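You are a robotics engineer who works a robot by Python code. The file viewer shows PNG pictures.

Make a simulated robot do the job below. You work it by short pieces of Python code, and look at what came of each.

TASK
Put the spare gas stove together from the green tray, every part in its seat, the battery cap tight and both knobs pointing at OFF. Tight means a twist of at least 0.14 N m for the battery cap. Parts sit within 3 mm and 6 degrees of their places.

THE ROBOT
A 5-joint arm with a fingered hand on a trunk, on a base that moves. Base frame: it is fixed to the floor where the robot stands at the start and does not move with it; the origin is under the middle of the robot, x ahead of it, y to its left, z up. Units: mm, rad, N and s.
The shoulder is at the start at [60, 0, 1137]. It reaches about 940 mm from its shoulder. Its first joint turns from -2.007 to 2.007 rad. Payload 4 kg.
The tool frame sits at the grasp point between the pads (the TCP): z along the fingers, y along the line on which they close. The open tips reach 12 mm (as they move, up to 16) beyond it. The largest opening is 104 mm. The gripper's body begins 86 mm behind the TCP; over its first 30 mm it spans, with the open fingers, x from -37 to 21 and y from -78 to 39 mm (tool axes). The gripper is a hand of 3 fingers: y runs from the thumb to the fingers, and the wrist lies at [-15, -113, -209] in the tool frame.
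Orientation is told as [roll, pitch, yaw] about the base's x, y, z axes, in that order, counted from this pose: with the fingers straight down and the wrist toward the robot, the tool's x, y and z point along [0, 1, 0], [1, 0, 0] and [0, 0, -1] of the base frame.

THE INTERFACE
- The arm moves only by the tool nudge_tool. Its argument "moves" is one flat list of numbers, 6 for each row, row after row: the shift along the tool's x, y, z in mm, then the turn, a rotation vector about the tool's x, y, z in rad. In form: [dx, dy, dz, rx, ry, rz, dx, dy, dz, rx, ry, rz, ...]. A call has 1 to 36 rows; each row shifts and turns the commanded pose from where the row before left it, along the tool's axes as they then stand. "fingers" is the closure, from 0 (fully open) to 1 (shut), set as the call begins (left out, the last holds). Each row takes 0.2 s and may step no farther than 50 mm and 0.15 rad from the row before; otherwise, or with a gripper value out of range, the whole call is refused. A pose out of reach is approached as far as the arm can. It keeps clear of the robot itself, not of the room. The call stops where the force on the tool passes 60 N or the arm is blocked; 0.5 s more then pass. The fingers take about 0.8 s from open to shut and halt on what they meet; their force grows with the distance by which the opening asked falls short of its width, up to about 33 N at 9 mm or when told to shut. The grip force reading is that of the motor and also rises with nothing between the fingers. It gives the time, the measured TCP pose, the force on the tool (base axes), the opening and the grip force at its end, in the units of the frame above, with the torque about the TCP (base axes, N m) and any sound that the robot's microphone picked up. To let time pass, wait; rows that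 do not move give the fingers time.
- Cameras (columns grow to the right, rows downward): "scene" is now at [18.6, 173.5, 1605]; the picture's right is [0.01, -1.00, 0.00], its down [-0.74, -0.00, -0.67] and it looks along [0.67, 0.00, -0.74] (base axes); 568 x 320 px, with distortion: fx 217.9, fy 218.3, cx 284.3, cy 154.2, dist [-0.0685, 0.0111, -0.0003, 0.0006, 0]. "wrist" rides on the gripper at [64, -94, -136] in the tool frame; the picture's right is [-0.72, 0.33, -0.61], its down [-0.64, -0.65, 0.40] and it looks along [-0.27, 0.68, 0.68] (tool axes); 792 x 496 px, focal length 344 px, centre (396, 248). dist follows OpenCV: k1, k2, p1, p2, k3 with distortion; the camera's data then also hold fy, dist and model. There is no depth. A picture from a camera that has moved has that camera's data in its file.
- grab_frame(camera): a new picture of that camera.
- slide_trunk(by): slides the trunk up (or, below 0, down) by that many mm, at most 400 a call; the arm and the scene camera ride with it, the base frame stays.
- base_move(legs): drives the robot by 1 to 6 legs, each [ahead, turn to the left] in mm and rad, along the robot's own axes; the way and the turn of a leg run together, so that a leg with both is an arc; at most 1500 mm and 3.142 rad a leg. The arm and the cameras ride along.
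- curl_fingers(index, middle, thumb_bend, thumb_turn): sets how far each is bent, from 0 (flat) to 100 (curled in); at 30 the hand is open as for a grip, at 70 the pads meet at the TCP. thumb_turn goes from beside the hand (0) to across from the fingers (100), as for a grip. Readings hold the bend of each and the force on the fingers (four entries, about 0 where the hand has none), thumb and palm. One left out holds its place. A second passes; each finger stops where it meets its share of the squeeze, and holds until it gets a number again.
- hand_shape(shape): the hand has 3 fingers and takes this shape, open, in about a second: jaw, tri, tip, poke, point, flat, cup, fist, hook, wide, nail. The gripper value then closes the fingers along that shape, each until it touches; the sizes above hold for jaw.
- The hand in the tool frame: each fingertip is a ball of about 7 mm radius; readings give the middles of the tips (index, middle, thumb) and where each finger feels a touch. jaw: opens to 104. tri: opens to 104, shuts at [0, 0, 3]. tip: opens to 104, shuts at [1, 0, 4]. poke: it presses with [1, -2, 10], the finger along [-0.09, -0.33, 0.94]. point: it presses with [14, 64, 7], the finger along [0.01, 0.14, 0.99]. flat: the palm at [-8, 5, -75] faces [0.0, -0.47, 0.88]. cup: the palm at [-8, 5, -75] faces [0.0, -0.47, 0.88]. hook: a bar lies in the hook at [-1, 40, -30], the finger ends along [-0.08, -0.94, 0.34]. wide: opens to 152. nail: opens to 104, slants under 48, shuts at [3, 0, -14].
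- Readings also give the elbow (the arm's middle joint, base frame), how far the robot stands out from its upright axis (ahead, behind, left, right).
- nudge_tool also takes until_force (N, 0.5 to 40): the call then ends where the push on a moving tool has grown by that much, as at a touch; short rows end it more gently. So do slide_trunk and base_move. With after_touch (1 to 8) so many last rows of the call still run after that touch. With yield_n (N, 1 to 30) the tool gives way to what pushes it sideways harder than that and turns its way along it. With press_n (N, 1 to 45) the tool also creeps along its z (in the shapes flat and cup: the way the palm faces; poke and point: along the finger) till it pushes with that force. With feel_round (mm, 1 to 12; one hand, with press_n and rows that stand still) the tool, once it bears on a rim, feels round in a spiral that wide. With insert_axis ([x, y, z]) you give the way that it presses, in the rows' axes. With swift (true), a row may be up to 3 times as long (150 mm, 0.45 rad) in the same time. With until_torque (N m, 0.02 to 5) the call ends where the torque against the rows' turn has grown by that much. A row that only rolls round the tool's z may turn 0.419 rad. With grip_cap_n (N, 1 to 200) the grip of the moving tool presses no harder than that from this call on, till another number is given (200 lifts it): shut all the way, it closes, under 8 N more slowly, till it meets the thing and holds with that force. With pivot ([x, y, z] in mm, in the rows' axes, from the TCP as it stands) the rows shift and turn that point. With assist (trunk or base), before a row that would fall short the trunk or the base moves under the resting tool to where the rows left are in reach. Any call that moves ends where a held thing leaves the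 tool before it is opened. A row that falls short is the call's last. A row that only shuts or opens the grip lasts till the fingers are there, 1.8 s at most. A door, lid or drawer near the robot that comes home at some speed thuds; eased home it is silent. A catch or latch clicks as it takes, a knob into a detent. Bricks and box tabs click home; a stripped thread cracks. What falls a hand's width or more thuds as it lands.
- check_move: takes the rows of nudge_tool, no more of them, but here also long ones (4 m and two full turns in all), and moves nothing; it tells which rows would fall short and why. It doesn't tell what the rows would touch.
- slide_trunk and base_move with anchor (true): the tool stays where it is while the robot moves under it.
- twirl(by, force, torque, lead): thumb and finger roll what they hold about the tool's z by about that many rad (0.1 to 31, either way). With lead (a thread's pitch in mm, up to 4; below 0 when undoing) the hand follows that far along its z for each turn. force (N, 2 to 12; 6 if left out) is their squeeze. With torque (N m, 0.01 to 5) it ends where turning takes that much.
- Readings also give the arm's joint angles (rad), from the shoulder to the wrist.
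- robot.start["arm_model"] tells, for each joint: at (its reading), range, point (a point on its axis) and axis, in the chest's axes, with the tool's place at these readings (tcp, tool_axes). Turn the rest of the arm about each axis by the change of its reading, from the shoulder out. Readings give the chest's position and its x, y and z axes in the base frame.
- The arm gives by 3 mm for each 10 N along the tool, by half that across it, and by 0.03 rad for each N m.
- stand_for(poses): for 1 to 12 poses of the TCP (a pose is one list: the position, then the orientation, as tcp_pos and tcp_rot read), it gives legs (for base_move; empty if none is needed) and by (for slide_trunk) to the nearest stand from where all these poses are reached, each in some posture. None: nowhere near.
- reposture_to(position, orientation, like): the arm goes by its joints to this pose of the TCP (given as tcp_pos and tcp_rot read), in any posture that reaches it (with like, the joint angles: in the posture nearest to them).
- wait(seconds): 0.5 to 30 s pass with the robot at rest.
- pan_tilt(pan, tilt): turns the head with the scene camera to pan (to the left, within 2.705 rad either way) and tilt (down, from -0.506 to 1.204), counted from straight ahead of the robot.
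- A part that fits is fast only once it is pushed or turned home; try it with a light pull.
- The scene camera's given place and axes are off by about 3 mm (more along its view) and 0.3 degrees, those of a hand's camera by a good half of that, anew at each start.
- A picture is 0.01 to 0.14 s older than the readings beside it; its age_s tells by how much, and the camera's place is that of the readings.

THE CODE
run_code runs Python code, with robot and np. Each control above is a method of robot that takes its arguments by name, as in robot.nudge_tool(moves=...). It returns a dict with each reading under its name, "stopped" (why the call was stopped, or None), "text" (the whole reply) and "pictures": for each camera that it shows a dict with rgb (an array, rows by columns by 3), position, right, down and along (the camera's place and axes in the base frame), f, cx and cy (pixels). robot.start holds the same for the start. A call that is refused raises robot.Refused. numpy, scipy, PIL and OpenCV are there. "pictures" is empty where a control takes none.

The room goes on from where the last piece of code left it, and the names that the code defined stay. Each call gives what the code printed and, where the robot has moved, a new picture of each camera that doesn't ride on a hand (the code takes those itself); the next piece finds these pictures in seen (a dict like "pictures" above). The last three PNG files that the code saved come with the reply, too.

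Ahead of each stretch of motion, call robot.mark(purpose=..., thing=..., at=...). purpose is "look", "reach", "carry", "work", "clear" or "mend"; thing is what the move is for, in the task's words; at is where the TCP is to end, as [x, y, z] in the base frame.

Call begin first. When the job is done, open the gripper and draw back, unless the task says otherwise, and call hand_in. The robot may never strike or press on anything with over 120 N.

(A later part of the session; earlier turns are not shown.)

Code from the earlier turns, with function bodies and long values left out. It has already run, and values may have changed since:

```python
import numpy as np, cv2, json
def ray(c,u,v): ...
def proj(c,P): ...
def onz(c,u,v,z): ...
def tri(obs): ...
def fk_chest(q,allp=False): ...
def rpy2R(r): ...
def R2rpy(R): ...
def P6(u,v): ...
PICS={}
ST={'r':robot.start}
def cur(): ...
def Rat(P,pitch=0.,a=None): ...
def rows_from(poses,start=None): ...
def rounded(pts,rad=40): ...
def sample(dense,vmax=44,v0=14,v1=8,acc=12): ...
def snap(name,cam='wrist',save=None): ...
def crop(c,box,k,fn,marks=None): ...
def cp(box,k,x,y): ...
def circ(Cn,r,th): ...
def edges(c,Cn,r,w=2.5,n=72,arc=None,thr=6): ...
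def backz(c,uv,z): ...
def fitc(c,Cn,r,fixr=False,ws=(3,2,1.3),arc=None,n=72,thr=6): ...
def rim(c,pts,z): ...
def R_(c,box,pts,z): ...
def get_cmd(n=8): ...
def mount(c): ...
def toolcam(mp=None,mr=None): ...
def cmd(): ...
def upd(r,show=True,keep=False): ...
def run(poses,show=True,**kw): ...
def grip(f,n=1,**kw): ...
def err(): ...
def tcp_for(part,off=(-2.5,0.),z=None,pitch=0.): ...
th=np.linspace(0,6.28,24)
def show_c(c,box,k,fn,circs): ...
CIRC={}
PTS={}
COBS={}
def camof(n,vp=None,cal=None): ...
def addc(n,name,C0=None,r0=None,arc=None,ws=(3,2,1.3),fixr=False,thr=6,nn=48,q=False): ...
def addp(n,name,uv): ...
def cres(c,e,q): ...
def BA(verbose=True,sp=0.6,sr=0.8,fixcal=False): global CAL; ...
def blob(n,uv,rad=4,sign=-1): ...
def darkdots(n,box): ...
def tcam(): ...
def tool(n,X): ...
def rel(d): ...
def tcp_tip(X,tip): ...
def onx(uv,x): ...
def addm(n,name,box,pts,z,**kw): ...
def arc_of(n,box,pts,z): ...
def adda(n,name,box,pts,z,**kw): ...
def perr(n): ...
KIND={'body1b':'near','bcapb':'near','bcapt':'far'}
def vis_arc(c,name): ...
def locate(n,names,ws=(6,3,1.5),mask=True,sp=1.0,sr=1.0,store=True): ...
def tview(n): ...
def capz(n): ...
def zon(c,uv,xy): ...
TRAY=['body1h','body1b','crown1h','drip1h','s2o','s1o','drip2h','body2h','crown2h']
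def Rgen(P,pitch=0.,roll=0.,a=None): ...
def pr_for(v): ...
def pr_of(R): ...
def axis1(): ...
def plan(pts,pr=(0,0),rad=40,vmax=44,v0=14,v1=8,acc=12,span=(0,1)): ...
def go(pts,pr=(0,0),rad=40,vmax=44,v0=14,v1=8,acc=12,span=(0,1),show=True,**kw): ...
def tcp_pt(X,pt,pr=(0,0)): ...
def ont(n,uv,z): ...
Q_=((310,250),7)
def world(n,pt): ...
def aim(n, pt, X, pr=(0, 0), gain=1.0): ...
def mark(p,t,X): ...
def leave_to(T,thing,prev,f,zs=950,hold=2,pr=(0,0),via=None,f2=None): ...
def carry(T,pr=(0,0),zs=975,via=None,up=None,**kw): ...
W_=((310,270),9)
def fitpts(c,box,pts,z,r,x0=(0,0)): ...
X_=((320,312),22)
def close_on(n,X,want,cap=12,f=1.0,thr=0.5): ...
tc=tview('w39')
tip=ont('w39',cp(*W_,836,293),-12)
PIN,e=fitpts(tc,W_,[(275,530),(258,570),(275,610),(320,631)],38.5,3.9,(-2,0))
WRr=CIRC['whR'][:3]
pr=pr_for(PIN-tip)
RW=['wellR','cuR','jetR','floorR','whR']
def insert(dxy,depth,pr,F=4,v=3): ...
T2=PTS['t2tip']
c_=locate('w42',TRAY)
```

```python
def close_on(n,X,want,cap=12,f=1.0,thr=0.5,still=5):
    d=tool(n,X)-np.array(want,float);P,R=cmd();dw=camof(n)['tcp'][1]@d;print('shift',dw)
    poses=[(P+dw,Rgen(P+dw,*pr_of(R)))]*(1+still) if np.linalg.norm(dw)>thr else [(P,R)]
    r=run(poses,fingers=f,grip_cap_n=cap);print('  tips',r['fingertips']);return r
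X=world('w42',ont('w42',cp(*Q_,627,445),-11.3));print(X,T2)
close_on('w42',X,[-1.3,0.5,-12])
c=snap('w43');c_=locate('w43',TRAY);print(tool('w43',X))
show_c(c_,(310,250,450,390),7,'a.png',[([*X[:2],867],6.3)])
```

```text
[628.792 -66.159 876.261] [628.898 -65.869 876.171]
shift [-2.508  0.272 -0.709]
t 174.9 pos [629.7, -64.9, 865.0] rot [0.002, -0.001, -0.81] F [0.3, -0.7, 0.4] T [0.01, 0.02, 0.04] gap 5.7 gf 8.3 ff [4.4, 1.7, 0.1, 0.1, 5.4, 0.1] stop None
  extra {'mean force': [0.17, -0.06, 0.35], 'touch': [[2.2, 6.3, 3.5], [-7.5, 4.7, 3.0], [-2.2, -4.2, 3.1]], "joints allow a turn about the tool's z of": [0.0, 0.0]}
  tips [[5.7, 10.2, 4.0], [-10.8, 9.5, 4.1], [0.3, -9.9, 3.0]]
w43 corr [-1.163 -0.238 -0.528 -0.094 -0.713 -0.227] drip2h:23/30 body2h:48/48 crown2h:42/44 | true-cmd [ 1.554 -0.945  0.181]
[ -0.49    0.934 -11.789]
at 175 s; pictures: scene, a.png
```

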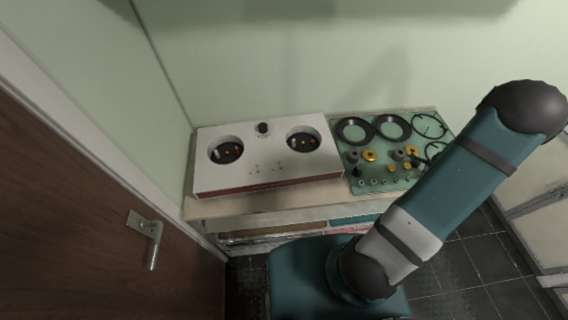

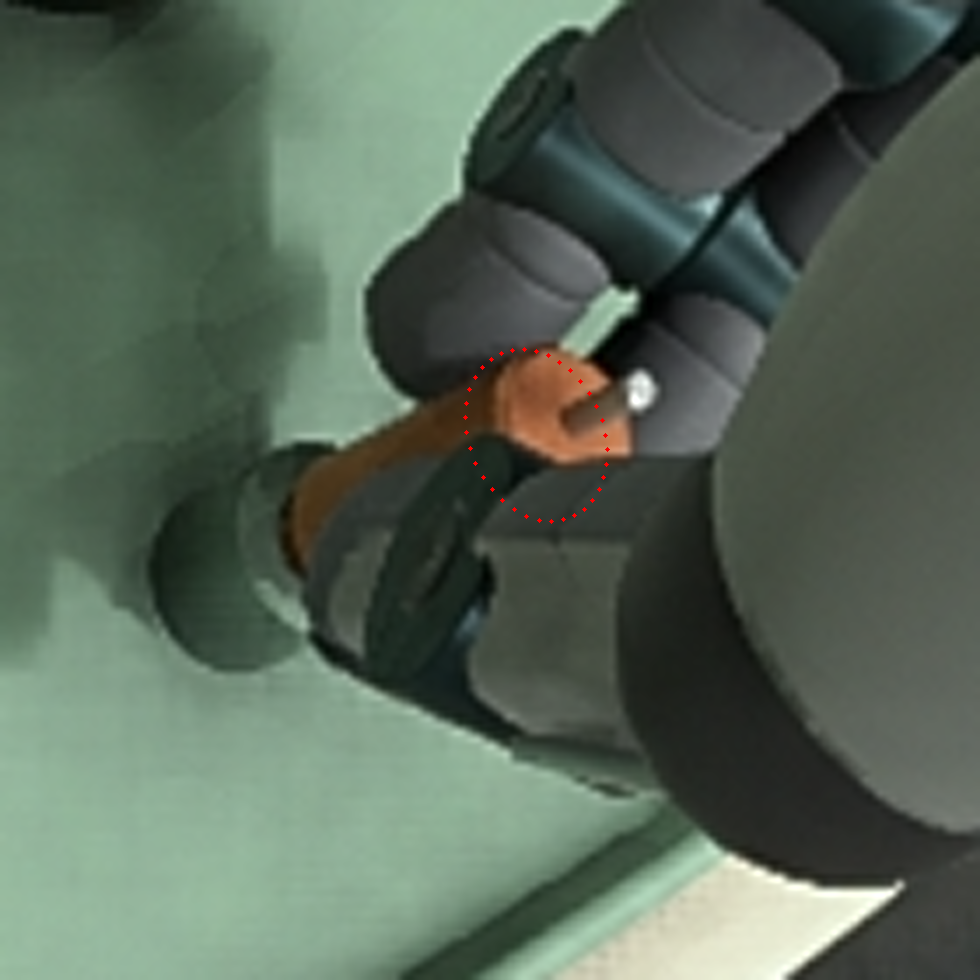

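```python
CR=CIRC['cuR'][:3]
mark('carry','copper probe',[CR[0],CR[1],892])
carry(tcp_pt(CR+[0,0,7],[-1,1,38.6]),zs=962)
c=snap('w44',save='w.png')
c_=locate('w44',['wellR','cuR','jetR','floorR'],mask=False);crop(c,(310,270,430,390),9,'a.png');print(ST['r']['fingertips'],tool('w44',CR))
crop(c,(320,312,368,360),22,'b.png')
```

```text
t 178.5 pos [769.1, 371.5, 914.5] rot [-0.003, 0.0, 0.1] F [-0.5, -0.3, 0.2] T [-0.01, -0.01, -0.03] gap 3.1 gf 8.4 ff [5.1, 3.4, 0.0, 0.1, 6.5, 0.0] stop None
  extra {'touch': [[3.7, 5.0, 3.9], [-6.3, 5.5, 4.1], [-0.1, -4.1, 2.9]], "joints allow a turn about the tool's z of": [0.0, 0.0]}
w44 corr [ 1.225  0.29  -1.16  -0.861  0.379  0.535] wellR:73/81 cuR:44/45 jetR:45/48 floorR:71/75 | true-cmd [-0.446 -0.162 -0.621]
[[6.7, 9.3, 4.8], [-11.3, 7.9, 3.9], [0.3, -9.9, 3.0]] [-0.712  1.481 44.982]
at 178 s; pictures: scene, w.png, a.png, b.png
```

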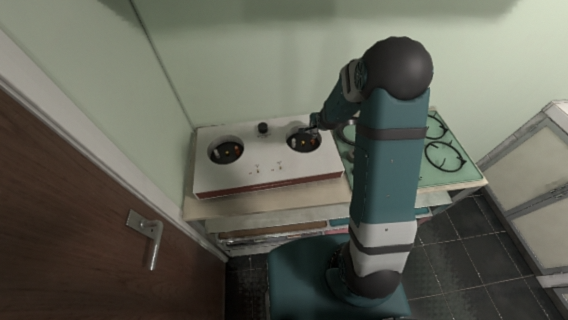

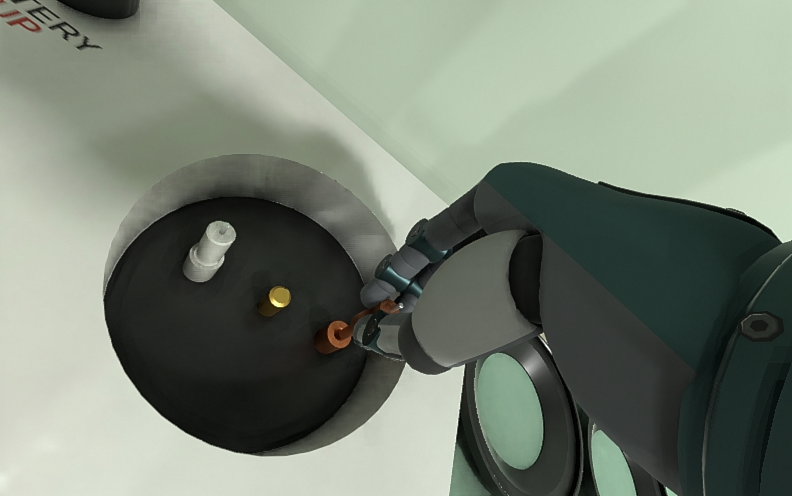

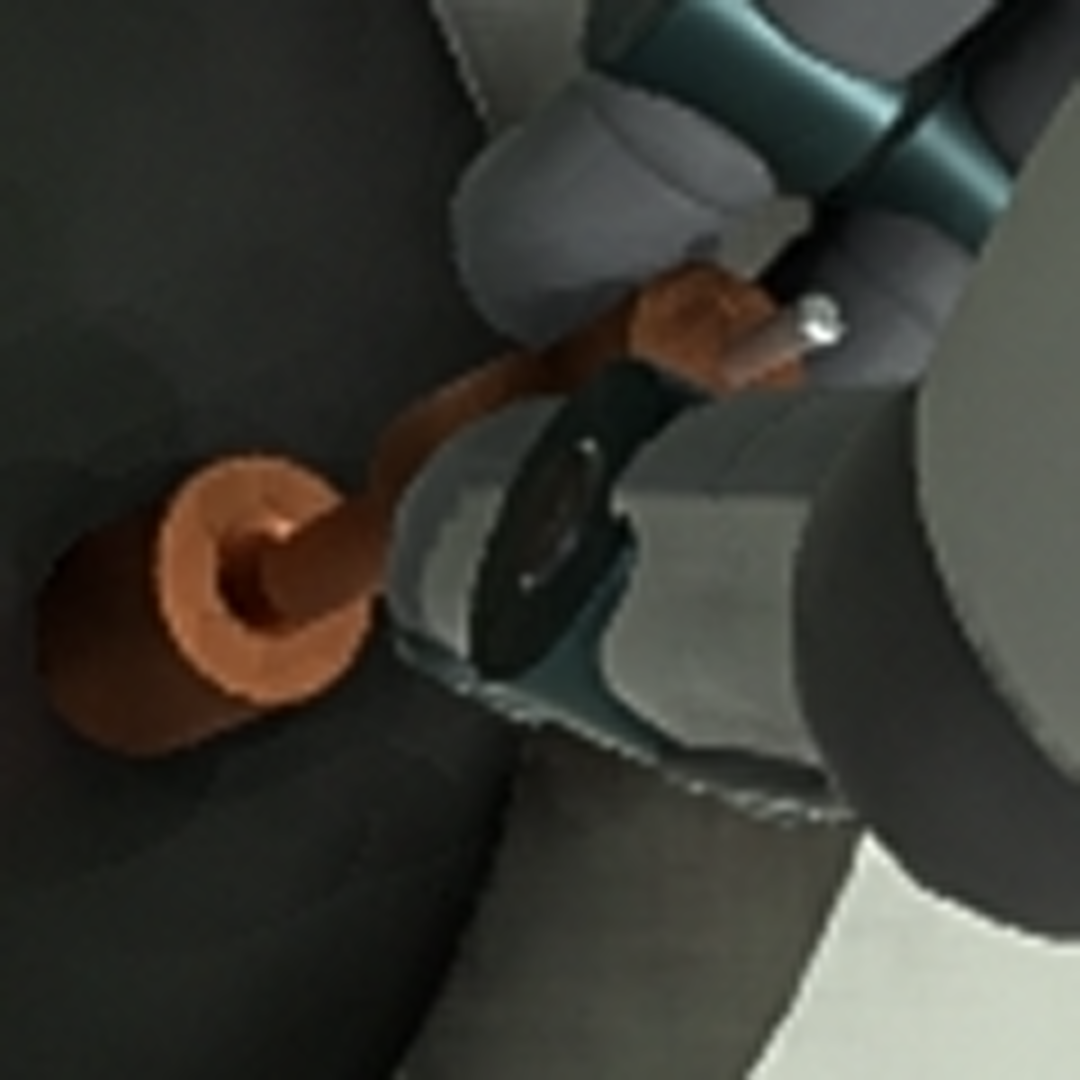

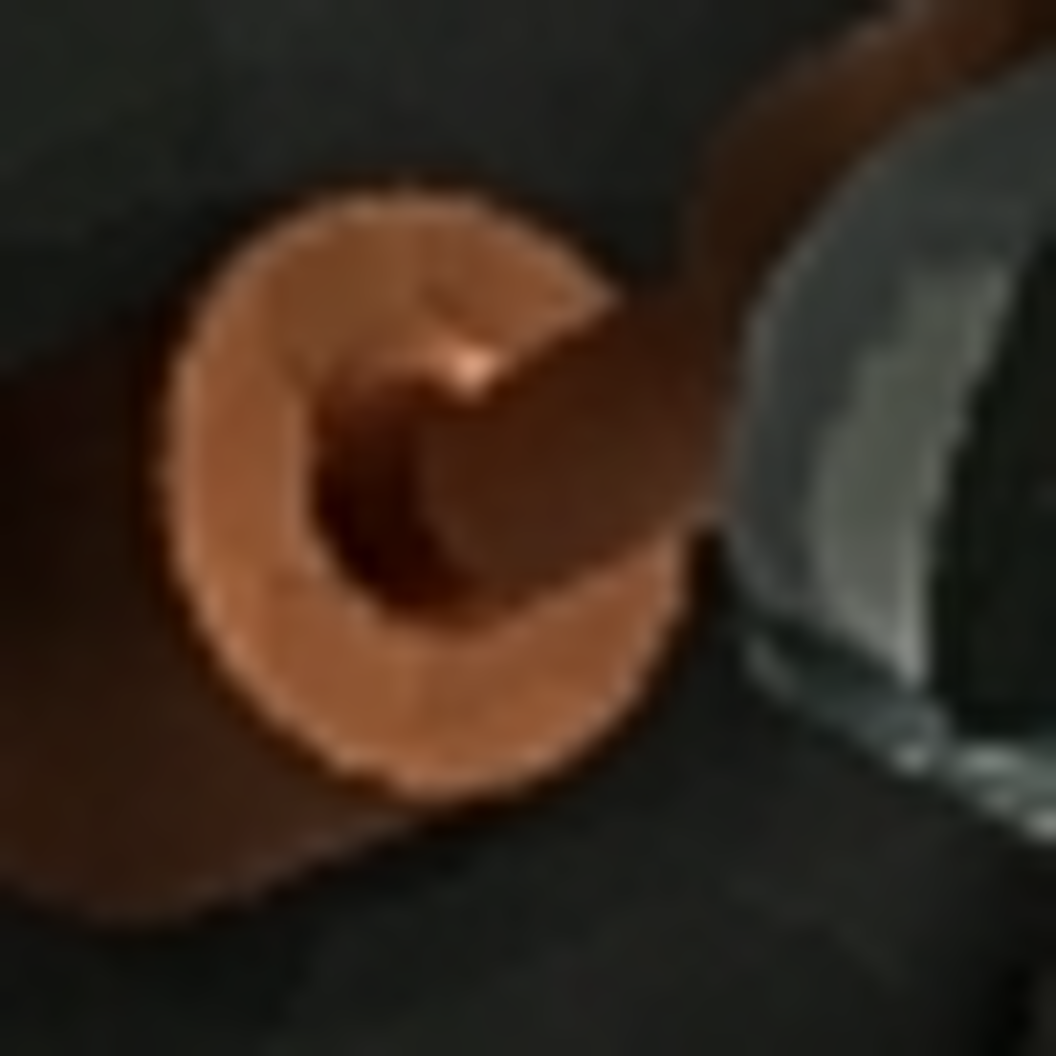

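```python
tc=tview('w44')
tip=ont('w44',cp(*W_,820,320),-11.8);PIN,e=fitpts(tc,X_,[(445,400),(415,460),(440,550),(500,600)],38.8,2.95,(-2,0));print(tip,PIN,e)
pr=pr_for(PIN-tip);print(pr)
go([aim('w44',PIN,CR+[0,0,3.5],pr,0.8)],pr=pr,vmax=2,v0=2,v1=2)
c=snap('w45');c_=locate('w45',RW[:-1],mask=False)
d=world('w45',PIN)-CR;print('pin-socket',d)
crop(PICS['w45'],(320,312,368,360),22,'a.png',np.vstack([proj(c_,circ(world('w45',PIN),3,th)),proj(c_,circ(CR,3.5,th))]))
if np.linalg.norm(d[:2])<1.5:
    insert(-d[:2],d[2]+20,pr)
    c=snap('w46');c_=locate('w46',['wellR','jetR','floorR'],mask=False);print('pin-socket',world('w46',PIN)-CR)
```

```text
[ -1.761   2.52  -11.8  ] [-0.518 -0.595 38.8  ] 0.07566543450915653
[-0.062 -0.038]
t 179.2 pos [768.9, 373.6, 910.0] rot [-0.024, -0.06, 0.131] F [-0.3, 0.5, -0.7] T [-0.01, 0.04, 0.01] gap 3.5 gf 8.6 ff [5.1, 3.4, 0.1, 0.1, 6.4, 0.1] stop None
  extra {'touch': [[2.8, 5.2, 4.4], [-7.1, 4.8, 4.4], [-0.3, -4.6, 2.8]], "joints allow a turn about the tool's z of": [0.0, 0.0]}
w45 corr [ 0.935 -1.28   1.042 -1.494 -0.138  0.354] wellR:78/81 cuR:42/44 jetR:48/48 floorR:72/75 | true-cmd [-0.421 -0.202 -0.053]
pin-socket [-0.12  -0.005  3.941]
t 181.7 pos [770.6, 373.1, 890.4] rot [-0.024, -0.06, 0.131] F [-1.5, -0.2, 0.7] T [-0.02, 0.01, -0.04] gap 4.4 gf 10.0 ff [6.1, 3.7, 0.0, 0.0, 8.4, 0.0] stop stopped in row 9: the force on the tool changed by as much as was asked; the commanded pose now lies on the row's line, as far along as the tool got
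  extra {'touch': [[3.5, 5.1, 2.0], [-8.1, 4.2, 2.5], [-1.8, -5.3, 2.9]], "joints allow a turn about the tool's z of": [0.0, 0.0], 'heard': 'snap', 'stopped in row 9': "the force on the tool changed by as much as was asked; the commanded pose now lies on the row's line, as far along as the tool got"}
w46 corr [ 0.187 -0.337 -0.274 -1.019  0.697 -0.005] wellR:71/75 jetR:45/48 floorR:66/71 | true-cmd None
pin-socket [  0.799   0.456 -16.977]
at 182 s; pictures: scene, a.png
```

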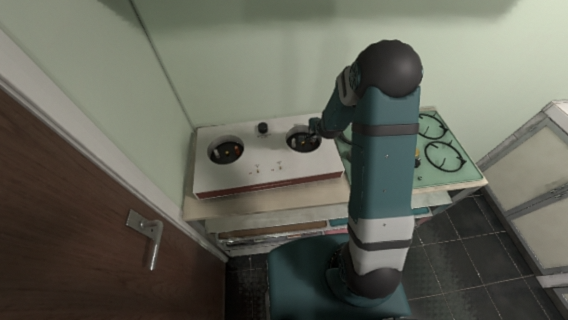

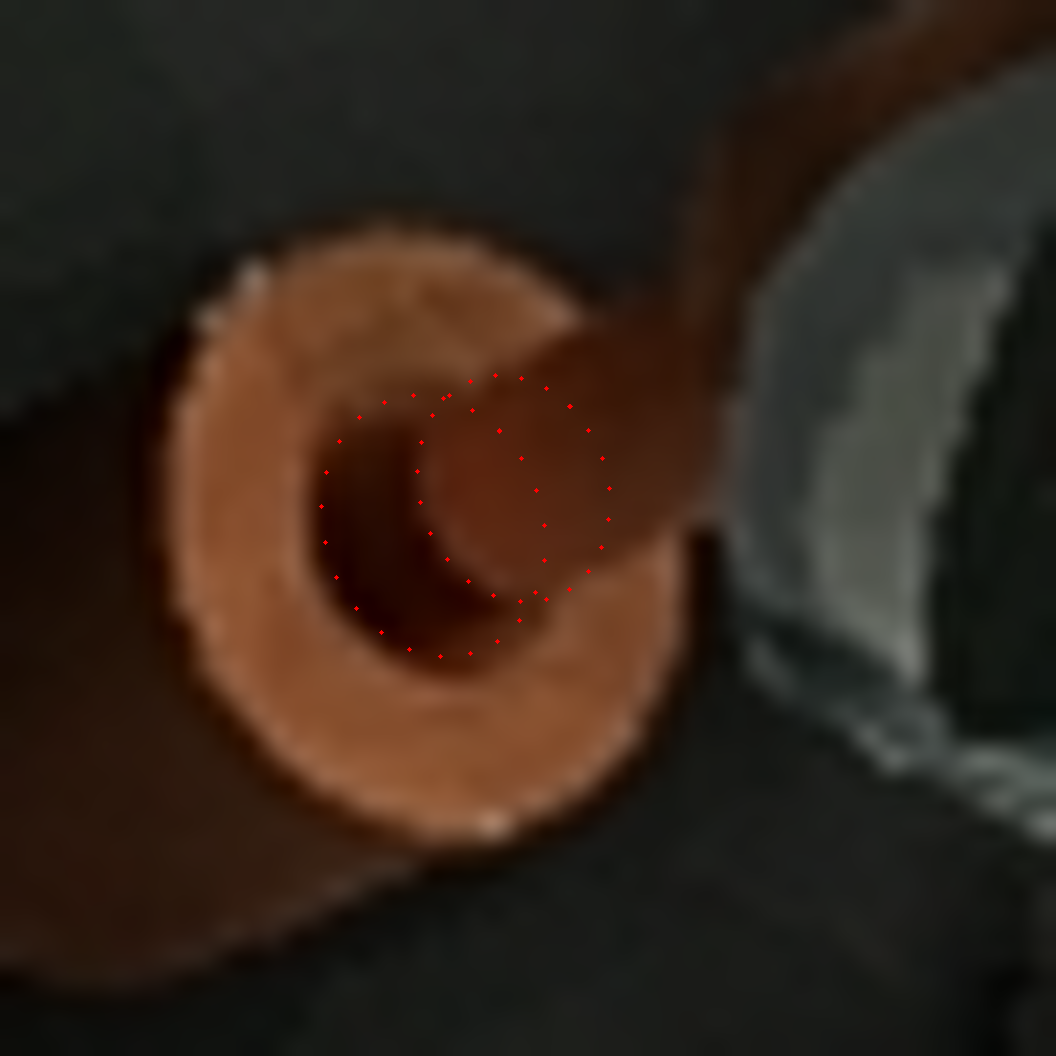

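```python
S1c=CIRC['s1o'][:3].copy();S2c=CIRC['s2o'][:3].copy();print(S1c,S2c)
P,R=cmd();mark('clear','copper probe',P+[0,0,130])
run([(P,R)],fingers=0.66,show=False)
upd(robot.slide_trunk(by=130));print(ST['r']['chest position'])
T=tcp_for(S1c,off=(-2,0.3),z=851.5);mark('reach','silver mixing tube',T)
poses=plan([[T[0]+15,T[1]+10,950],[T[0],T[1],905],T],rad=[80,20],vmax=48,v1=6)
o=robot.check_move(moves=rows_from(poses,cmd()));print(o['text'])
if 'every row' in o['text']:
    run(poses)
    c=snap('w47',save='w.png');c_=locate('w47',[t for t in TRAY if t!='s1o']);print(tool('w47',S1c),ST['r']['fingertips'])
    show_c(c_,(310,250,450,390),7,'a.png',[(S1c,10.1),([*S1c[:2],824.5],10.1)])
```

```text
[587.85  188.117 853.956] [595.827 138.74  853.971]
t 185.1 pos [771.0, 373.2, 1021.0] rot [-0.024, -0.06, 0.131] F [-0.2, -0.1, 0.7] T [-0.01, -0.01, 0.0] gap 36.8 gf 0.0 ff [0.0, 0.0, 0.1, 0.1, 0.1, 0.1] stop None
[194.8, 296.0, 1266.9]
every row is in reach
fingertips at the last pose, as now bent (base frame): [[614.0, 187.0, 848.0], [607.0, 171.0, 849.0], [564.0, 200.0, 849.0]]
t 187.7 pos [588.9, 189.5, 853.6] rot [0.002, 0.001, -0.372] F [0.8, 0.3, -0.2] T [-0.01, -0.01, -0.01] gap 36.8 gf 0.1 ff [0.0, 0.1, 0.1, 0.0, 0.0, 0.0] stop None
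  extra {"joints allow a turn about the tool's z of": [0.0, 0.0]}
w47 corr [-0.389  0.104 -2.191 -1.005 -0.445 -0.957] body1h:48/48 body1b:46/46 crown1h:34/43 drip1h:75/85 drip2h:42/43 | true-cmd [ 0.214 -0.485 -0.091]
[-1.623 -0.074 -2.549] [[5.9, 24.5, 3.7], [-10.6, 25.3, 2.3], [0.2, -26.9, 2.9]]
at 188 s; pictures: scene, w.png, a.png
```

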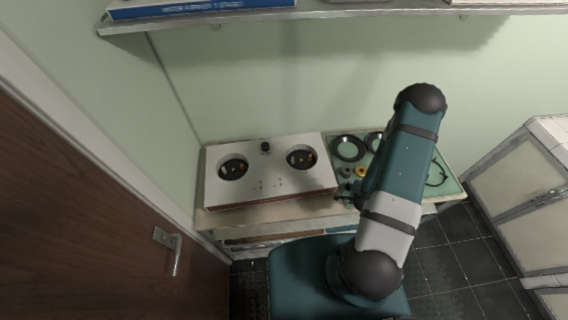

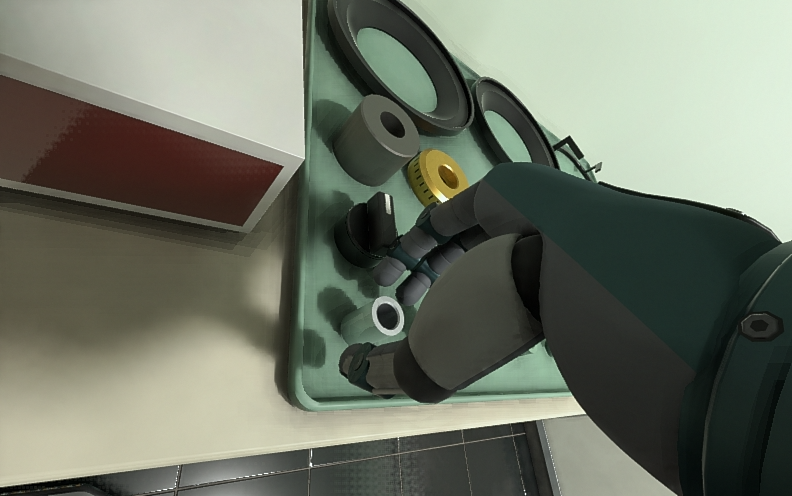

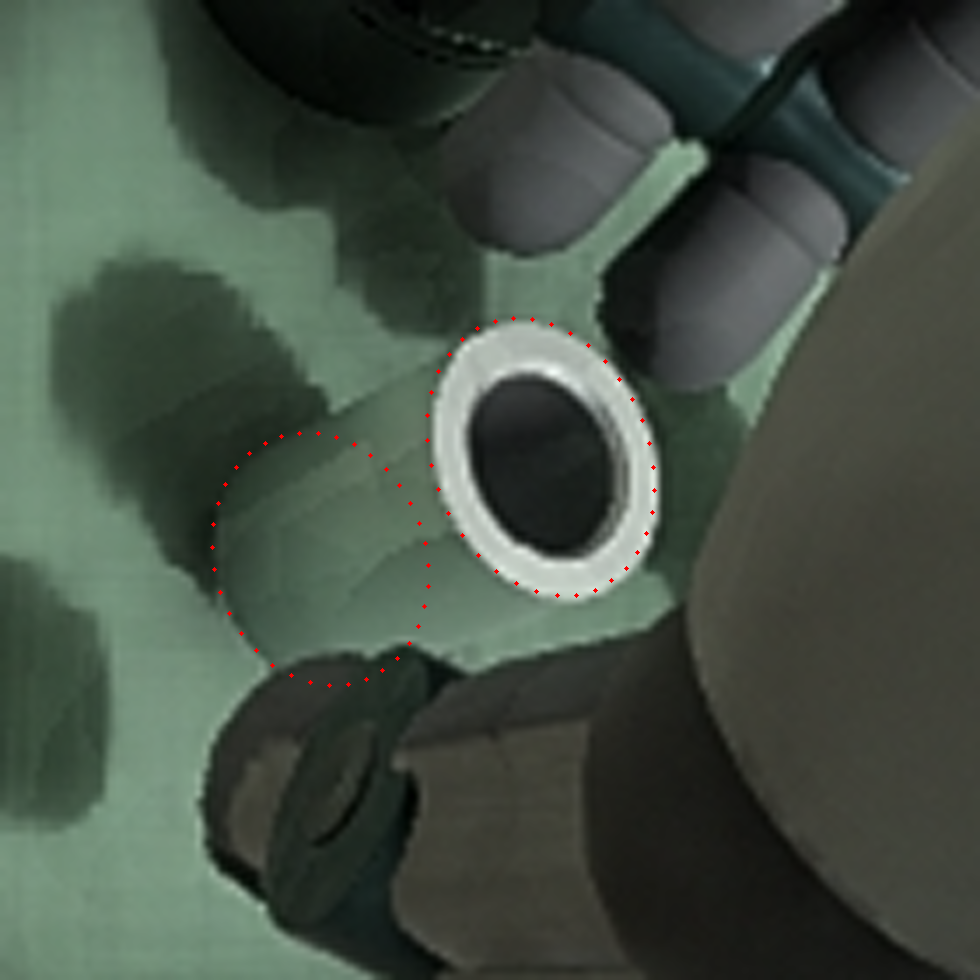

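```python
grip(1.0,grip_cap_n=12)
c=snap('w48');tc=tview('w48')
t=fitc(tc,[-1.8,0,-2.5],10.1,fixr=True,arc=(-0.3,2.6),n=40,ws=(4,2,1.3));b=fitc(tc,[-1.8,0,26.6],10.1,fixr=True,arc=(-0.9,0.5),n=30,ws=(4,2,1.3));print(t[0],t[3],b[0],b[3])
show_c(tc,(310,250,450,390),7,'a.png',[(t[0],10.1),(b[0],10.1)])
```

```text
t 189.2 pos [588.8, 189.4, 853.9] rot [0.001, 0.001, -0.372] F [0.4, -1.0, -0.6] T [0.02, 0.03, 0.0] gap 15.5 gf 12.5 ff [4.5, 3.2, 0.0, 0.0, 6.9, 0.1] stop None
  extra {'mean force': [0.04, -0.17, 0.11], 'touch': [[2.5, 10.0, 2.8], [-7.9, 9.3, 3.6], [-0.6, -7.7, 3.6]], "joints allow a turn about the tool's z of": [0.0, 0.0]}
  tips [[5.3, 12.8, 4.8], [-10.9, 14.1, 4.2], [1.9, -13.2, 1.9]]
[-2.575  0.928 -2.5  ] 0.0850842569048389 [-1.895 -0.081 26.6  ] 0.055540439780115136
at 189 s; pictures: scene, a.png
```

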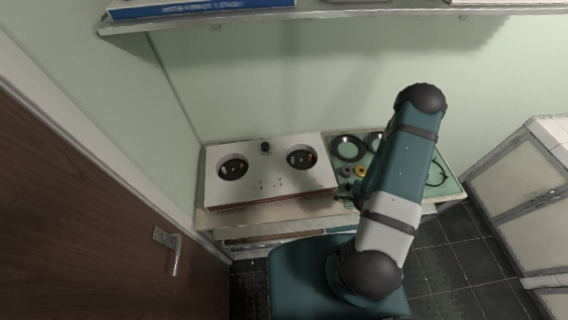

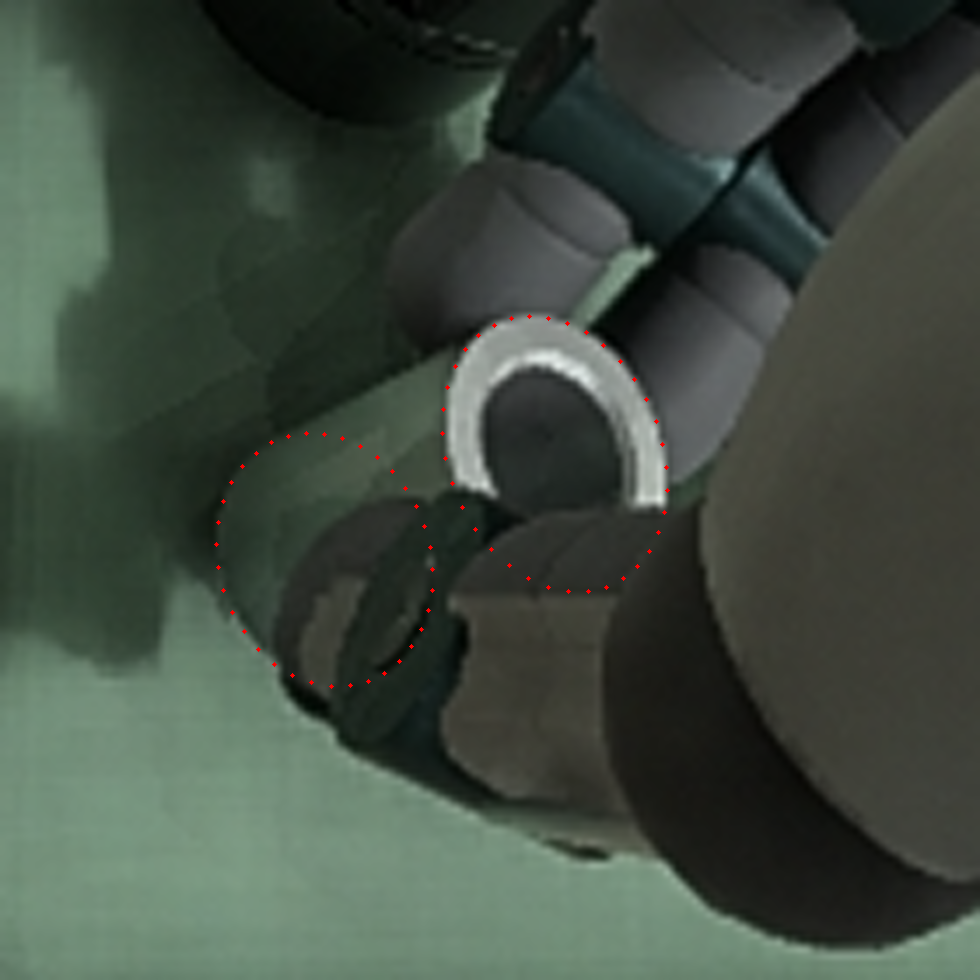

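```python
JL=CIRC['jetL'][:3].copy();JRr=CIRC['jetR'][:3].copy();LW=['wellL','floorL']
T=tcp_pt(JL+[0,0,7],[-2,0,27]);mark('carry','silver mixing tube',[T[0],T[1],877])
P=cmd()[0]
go([P+[0,0,40],[620,205,955],[T[0],T[1],955],T],rad=[18,45,28],vmax=48,v0=8,v1=5)
c=snap('w49',save='w.png');c_=locate('w49',LW,mask=True);tc=tview('w49')
t=fitc(tc,[-2.5,0.9,-2.5],10.1,fixr=True,arc=(-0.3,2.6),n=40,ws=(4,2,1.3));b=fitc(tc,[-1.9,0,26.6],10.1,fixr=True,arc=(-0.9,0.5),n=30,ws=(4,2,1.3));print(t[0],t[3],b[0],b[3],tool('w49',JL))
show_c(tc,(310,270,430,390),8,'a.png',[(t[0],10.1),(b[0],10.1),(tool('w49',JL),6)])
```

```text
t 193.2 pos [693.5, 726.6, 903.7] rot [0.002, 0.003, 0.738] F [0.1, -0.1, 0.6] T [0.0, 0.02, -0.02] gap 15.7 gf 8.7 ff [2.8, 4.3, 0.0, 0.0, 6.3, 0.0] stop None
  extra {'touch': [[2.6, 8.7, 3.6], [-8.1, 10.2, 3.5], [-0.7, -8.1, 1.7]], "joints allow a turn about the tool's z of": [0.0, 0.0]}
w49 corr [ 0.628  0.333  0.238 -0.633 -0.221  0.002] wellL:60/60 floorL:26/26 | true-cmd [ 0.29   0.847 -0.896]
[-2.188 -1.165 -2.5  ] 0.22121737954100773 [-2.939 -0.516 26.6  ] 0.1586452110082721 [-2.478 -0.674 33.103]
at 193 s; pictures: scene, w.png, a.png
```

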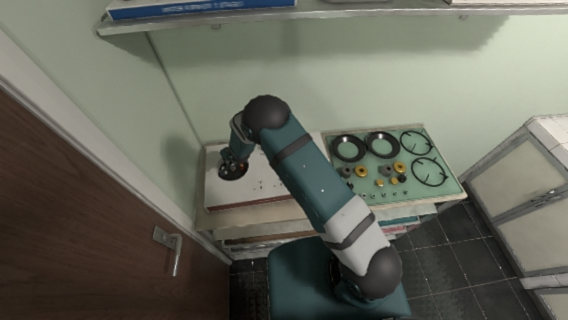

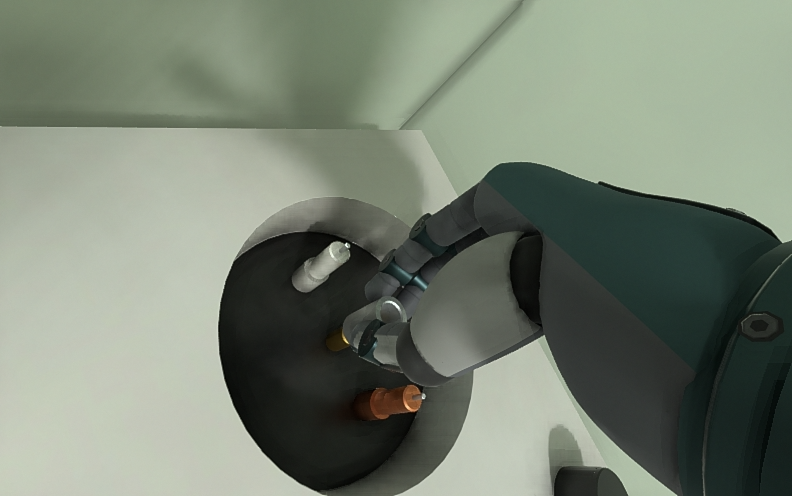

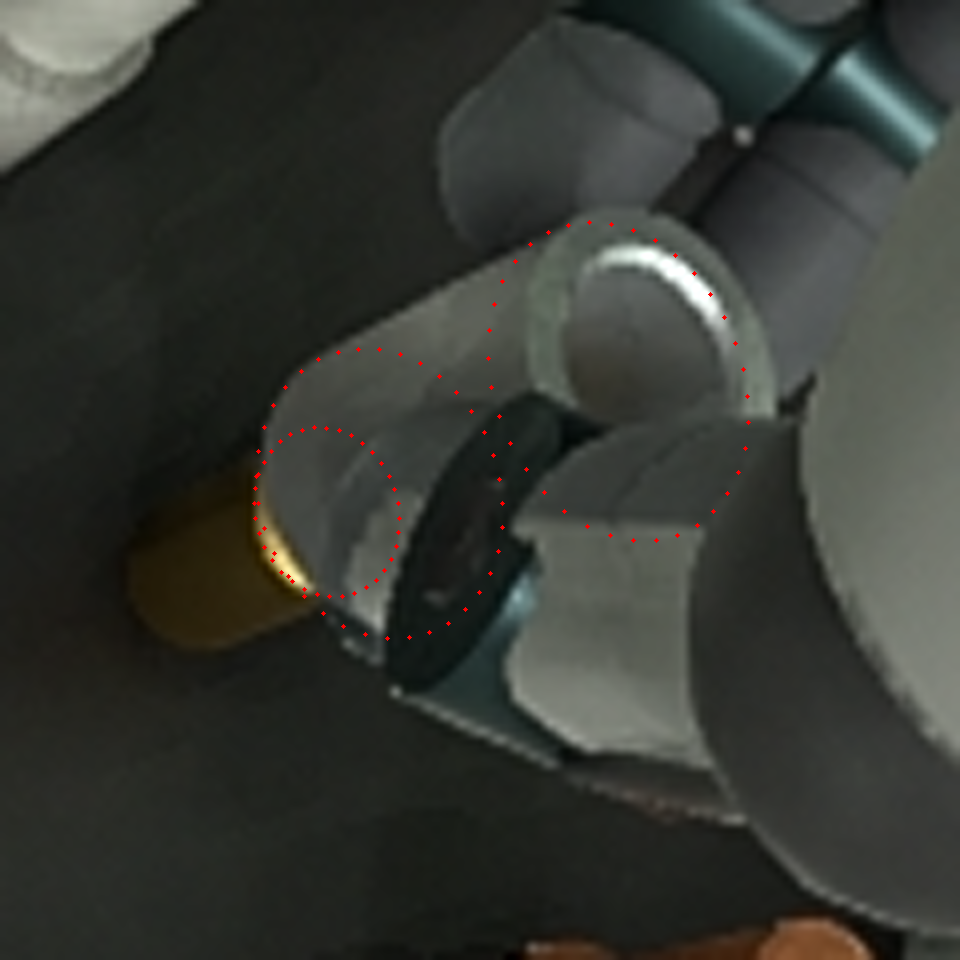

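```python
Y_=((310,270),8)
top,e=fitpts(tc,Y_,[(527,330),(560,235),(630,207),(730,275),(775,400)],-2.5,10.1,(-2,0));bot,e2=fitpts(tc,Y_,[(295,372),(272,405),(262,455),(272,515),(305,570)],26.6,10.1,(-2,0));print(top,e,bot,e2)
pr=pr_for(bot-top);print(pr)
# seated probes as extra landmarks
addc('w49','whLb',[*CIRC['whL'][:2],850.4],8.1,arc=(2.3,4.3),nn=24);addc('w33','whLb',arc=(2.3,4.3),nn=24);KIND['whLb']='near'
d=world('w49',bot)-JL;print(d)
```

```text
[-3.827  1.142 -2.5  ] 0.39024390545705145 [-2.859  0.768 26.6  ] 0.17458015042484298
[-0.014 -0.054]
w49 whLb [685.866 765.503 850.4  ] 7.5 24 0.04
w33 whLb [685.471 765.403 850.4  ] 7.18 24 0.04
[1.345 0.696 6.498]
at 193 s; pictures: none, as the robot has not moved
```

```python
del COBS[('w49','whLb')],COBS[('w33','whLb')],CIRC['whLb']
def seat(n,pt,X,pr,h,depth,F=4,v=3,gain=1.0):
    T=aim(n,pt,np.array(X)+[0,0,h],pr,gain)
    poses=plan([T],pr=pr,vmax=3,v0=2,v1=2)
    k=int(np.ceil((h+depth)/v));poses+=[(T-[0,0,(h+depth)*(i+1)/k],poses[-1][1]) for i in range(k)]
    return run(poses,until_force=F)
seat('w49',bot,JL,pr*0.8,3.5,24)
c=snap('w50');c_=locate('w50',LW);print(world('w50',bot)-CIRC['floorL'][:3]);crop(c,(290,250,450,410),7,'a.png')
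```

```text
t 195.8 pos [691.4, 725.6, 877.0] rot [-0.025, -0.013, 0.778] F [-0.8, -1.1, 2.5] T [0.01, 0.0, 0.02] gap 13.1 gf 11.6 ff [4.0, 5.1, 0.0, 0.0, 9.2, 0.0] stop None
  extra {'touch': [[2.3, 8.0, 3.1], [-9.4, 9.8, 3.0], [-0.9, -6.3, 2.8]], "joints allow a turn about the tool's z of": [0.0, 0.0]}
w50 corr [ 0.129  0.375  0.027 -2.011 -0.085  0.001] wellL:58/58 floorL:20/24 | true-cmd None
[-0.311 -0.469  0.001]
at 196 s; pictures: scene, a.png
```

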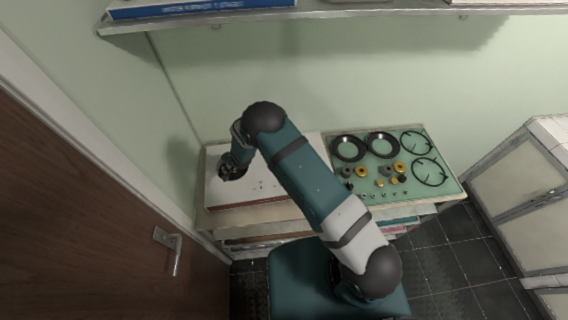

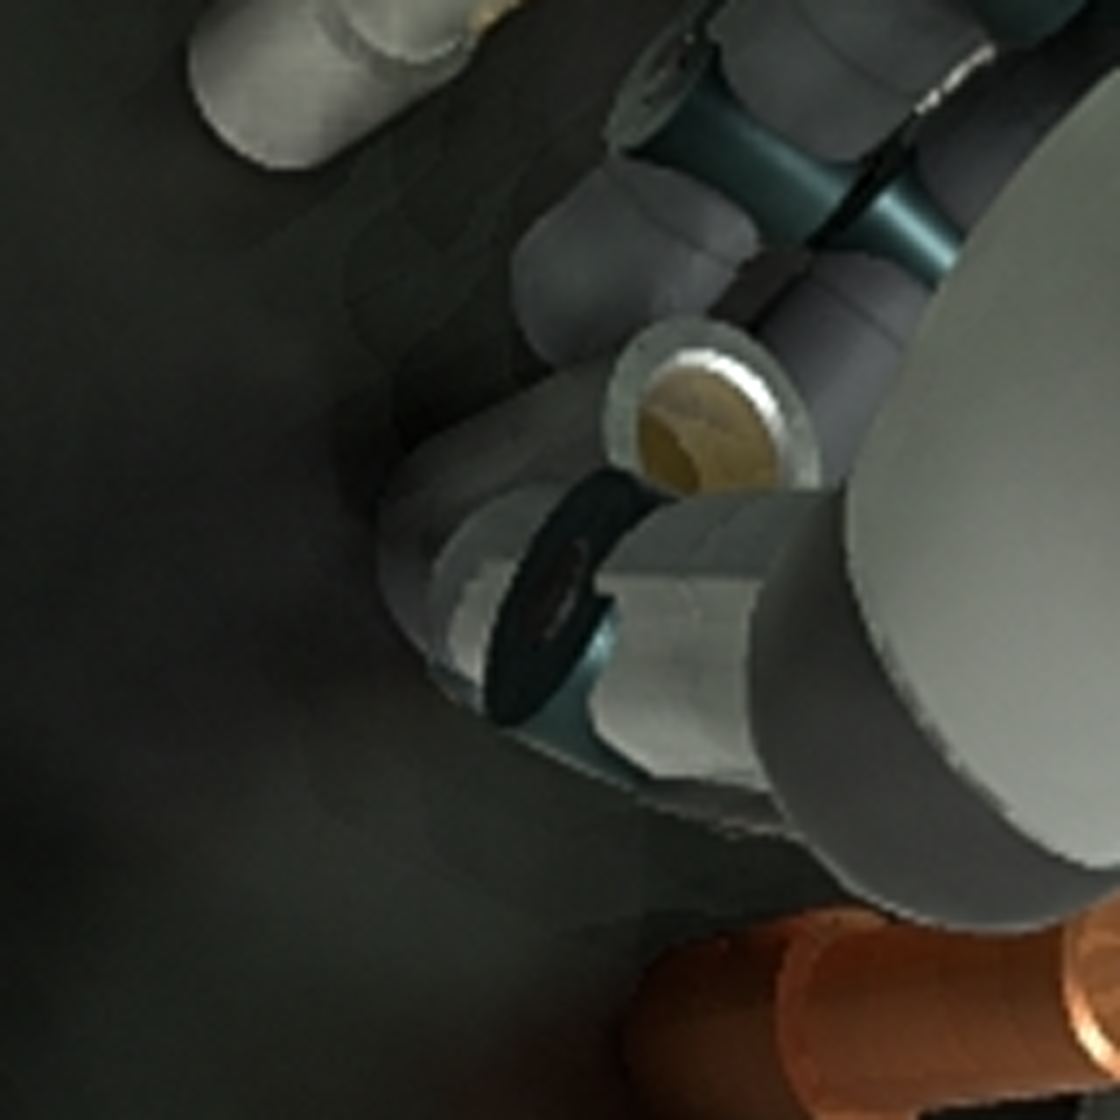

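```python
P,R=cmd();print(P)
run([(P-[0,0,1.2*(i+1)],R) for i in range(3)],until_force=6)
c=snap('w51');c_=locate('w51',LW);print(world('w51',bot)-CIRC['floorL'][:3])
```

```text
[692.012 726.051 875.262]
t 196.8 pos [691.7, 726.0, 874.9] rot [-0.026, -0.015, 0.776] F [-1.8, 0.6, 8.2] T [0.01, -0.01, 0.03] gap 13.3 gf 12.0 ff [5.2, 5.7, 0.0, 0.0, 10.5, 0.0] stop None
  extra {'touch': [[2.6, 8.2, 3.1], [-8.3, 9.8, 3.1], [-1.0, -7.6, 3.8]], "joints allow a turn about the tool's z of": [0.0, 0.0]}
w51 corr [ 0.116 -0.057  0.688 -1.303 -0.217 -0.   ] wellL:56/57 floorL:17/23 | true-cmd None
[ 0.032 -0.471 -1.433]
at 197 s; pictures: scene
```

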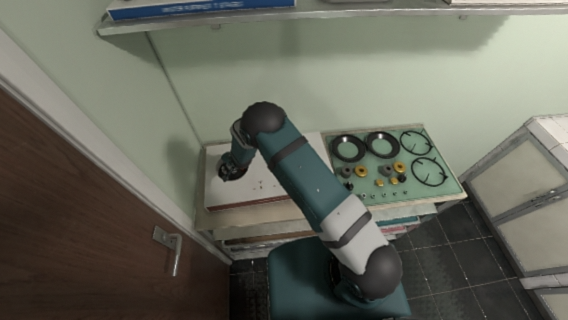

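```python
T=tcp_for(S2c,off=(-2.2,0.6),z=851.5)
leave_to(T,'silver mixing tube','silver mixing tube',0.66,zs=940,via=[[640,300,940]])
c=snap('w52',save='w.png');c_=locate('w52',[t for t in TRAY if t not in('s1o','s2o')]);tc=tview('w52')
t=fitc(c_,S2c,10.1,fixr=True,n=40,ws=(4,2,1.3));print(t[0],t[3],tool('w52',t[0]))
show_c(c_,(310,250,450,390),7,'a.png',[(S2c,10.1),([*S2c[:2],824.5],10.1)])
```

```text
t 203.0 pos [595.1, 141.9, 852.2] rot [-0.001, 0.002, -0.486] F [-0.6, -0.2, 0.1] T [0.0, 0.01, 0.02] gap 35.2 gf 0.1 ff [0.0, 0.1, 0.0, 0.0, 0.1, 0.0] stop None
  extra {"joints allow a turn about the tool's z of": [0.0, 0.0]}
w52 corr [-0.353 -0.555 -1.492 -0.134 -2.1    0.54 ] body1h:48/48 body1b:46/46 crown1h:38/38 drip1h:35/46 drip2h:61/66 | true-cmd [-1.574  0.379 -0.792]
[595.714 138.425 853.971] 0.07098771561861117 [-2.132  2.217 -3.263]
at 203 s; pictures: scene, w.png, a.png
```

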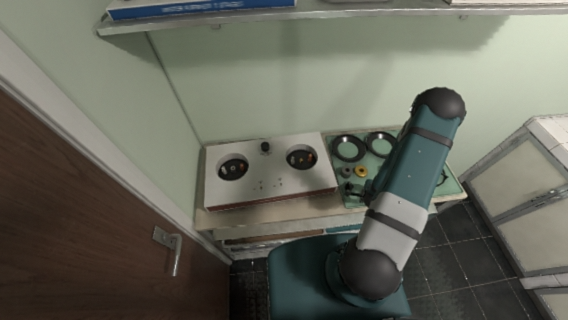

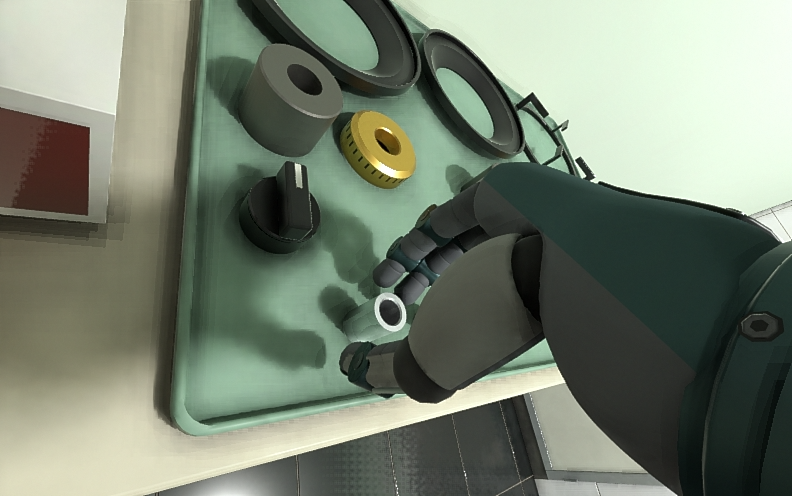

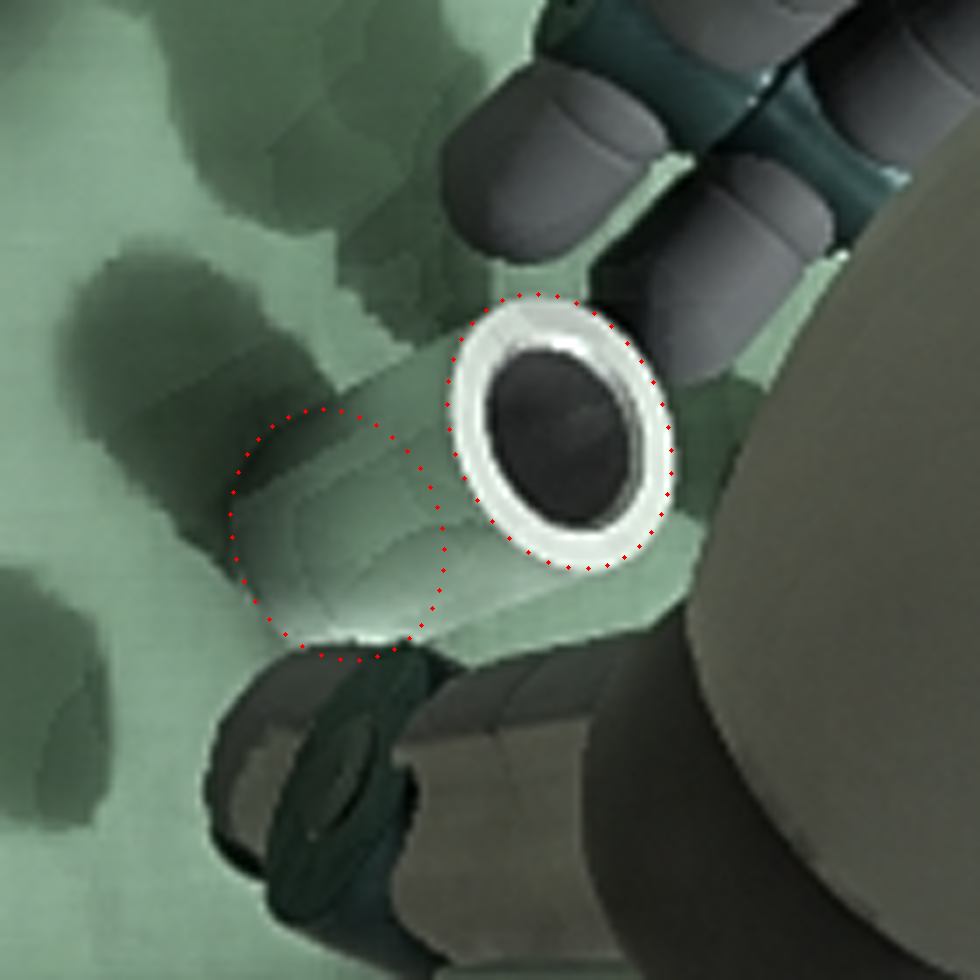

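```python
close_on('w52',t[0],[-2.1,0.7,-3.0])
c=snap('w53');ff=ST['r']['finger forces']
if ff[4]>3 and ff[0]+ff[1]>3 and ST['r']['finger_gap']>10:
    T=tcp_pt(JRr+[0,0,7],[-2.5,0.7,26.5]);mark('carry','silver mixing tube',[T[0],T[1],877])
    carry(T,zs=955)
    c=snap('w54',save='w.png');c_=locate('w54',['wellR','floorR'],mask=True);tc=tview('w54')
    crop(c,(310,270,430,390),8,'a.png');print(tool('w54',JRr))
```

```text
shift [ 1.327 -0.736  0.263]
t 204.6 pos [596.2, 141.4, 851.2] rot [-0.001, 0.002, -0.486] F [0.5, -0.4, 0.0] T [-0.02, -0.01, -0.03] gap 12.8 gf 8.0 ff [5.0, 3.6, 0.0, 0.0, 7.7, 0.0] stop None
  extra {'mean force': [0.1, -0.13, 0.46], 'touch': [[1.9, 7.8, 3.9], [-7.9, 9.2, 3.7], [0.2, -9.6, 3.3]], "joints allow a turn about the tool's z of": [0.0, 0.0]}
  tips [[6.5, 11.4, 4.7], [-11.0, 13.3, 5.2], [0.3, -15.5, 3.1]]
t 207.6 pos [761.3, 415.4, 903.6] rot [0.005, -0.001, 0.18] F [0.5, -0.1, 0.7] T [0.01, 0.01, 0.02] gap 11.5 gf 8.6 ff [4.5, 4.7, 0.0, 0.0, 7.1, 0.0] stop None
  extra {'touch': [[3.2, 8.3, 4.5], [-8.0, 8.5, 4.0], [-1.2, -9.4, 3.1]], "joints allow a turn about the tool's z of": [0.0, 0.0]}
w54 corr [-0.016 -1.117 -0.011 -0.766 -0.081 -0.001] wellR:61/61 floorR:26/26 | true-cmd [-0.283 -0.144 -0.762]
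[-2.544  0.984 32.729]
at 208 s; pictures: scene, w.png, a.png
```

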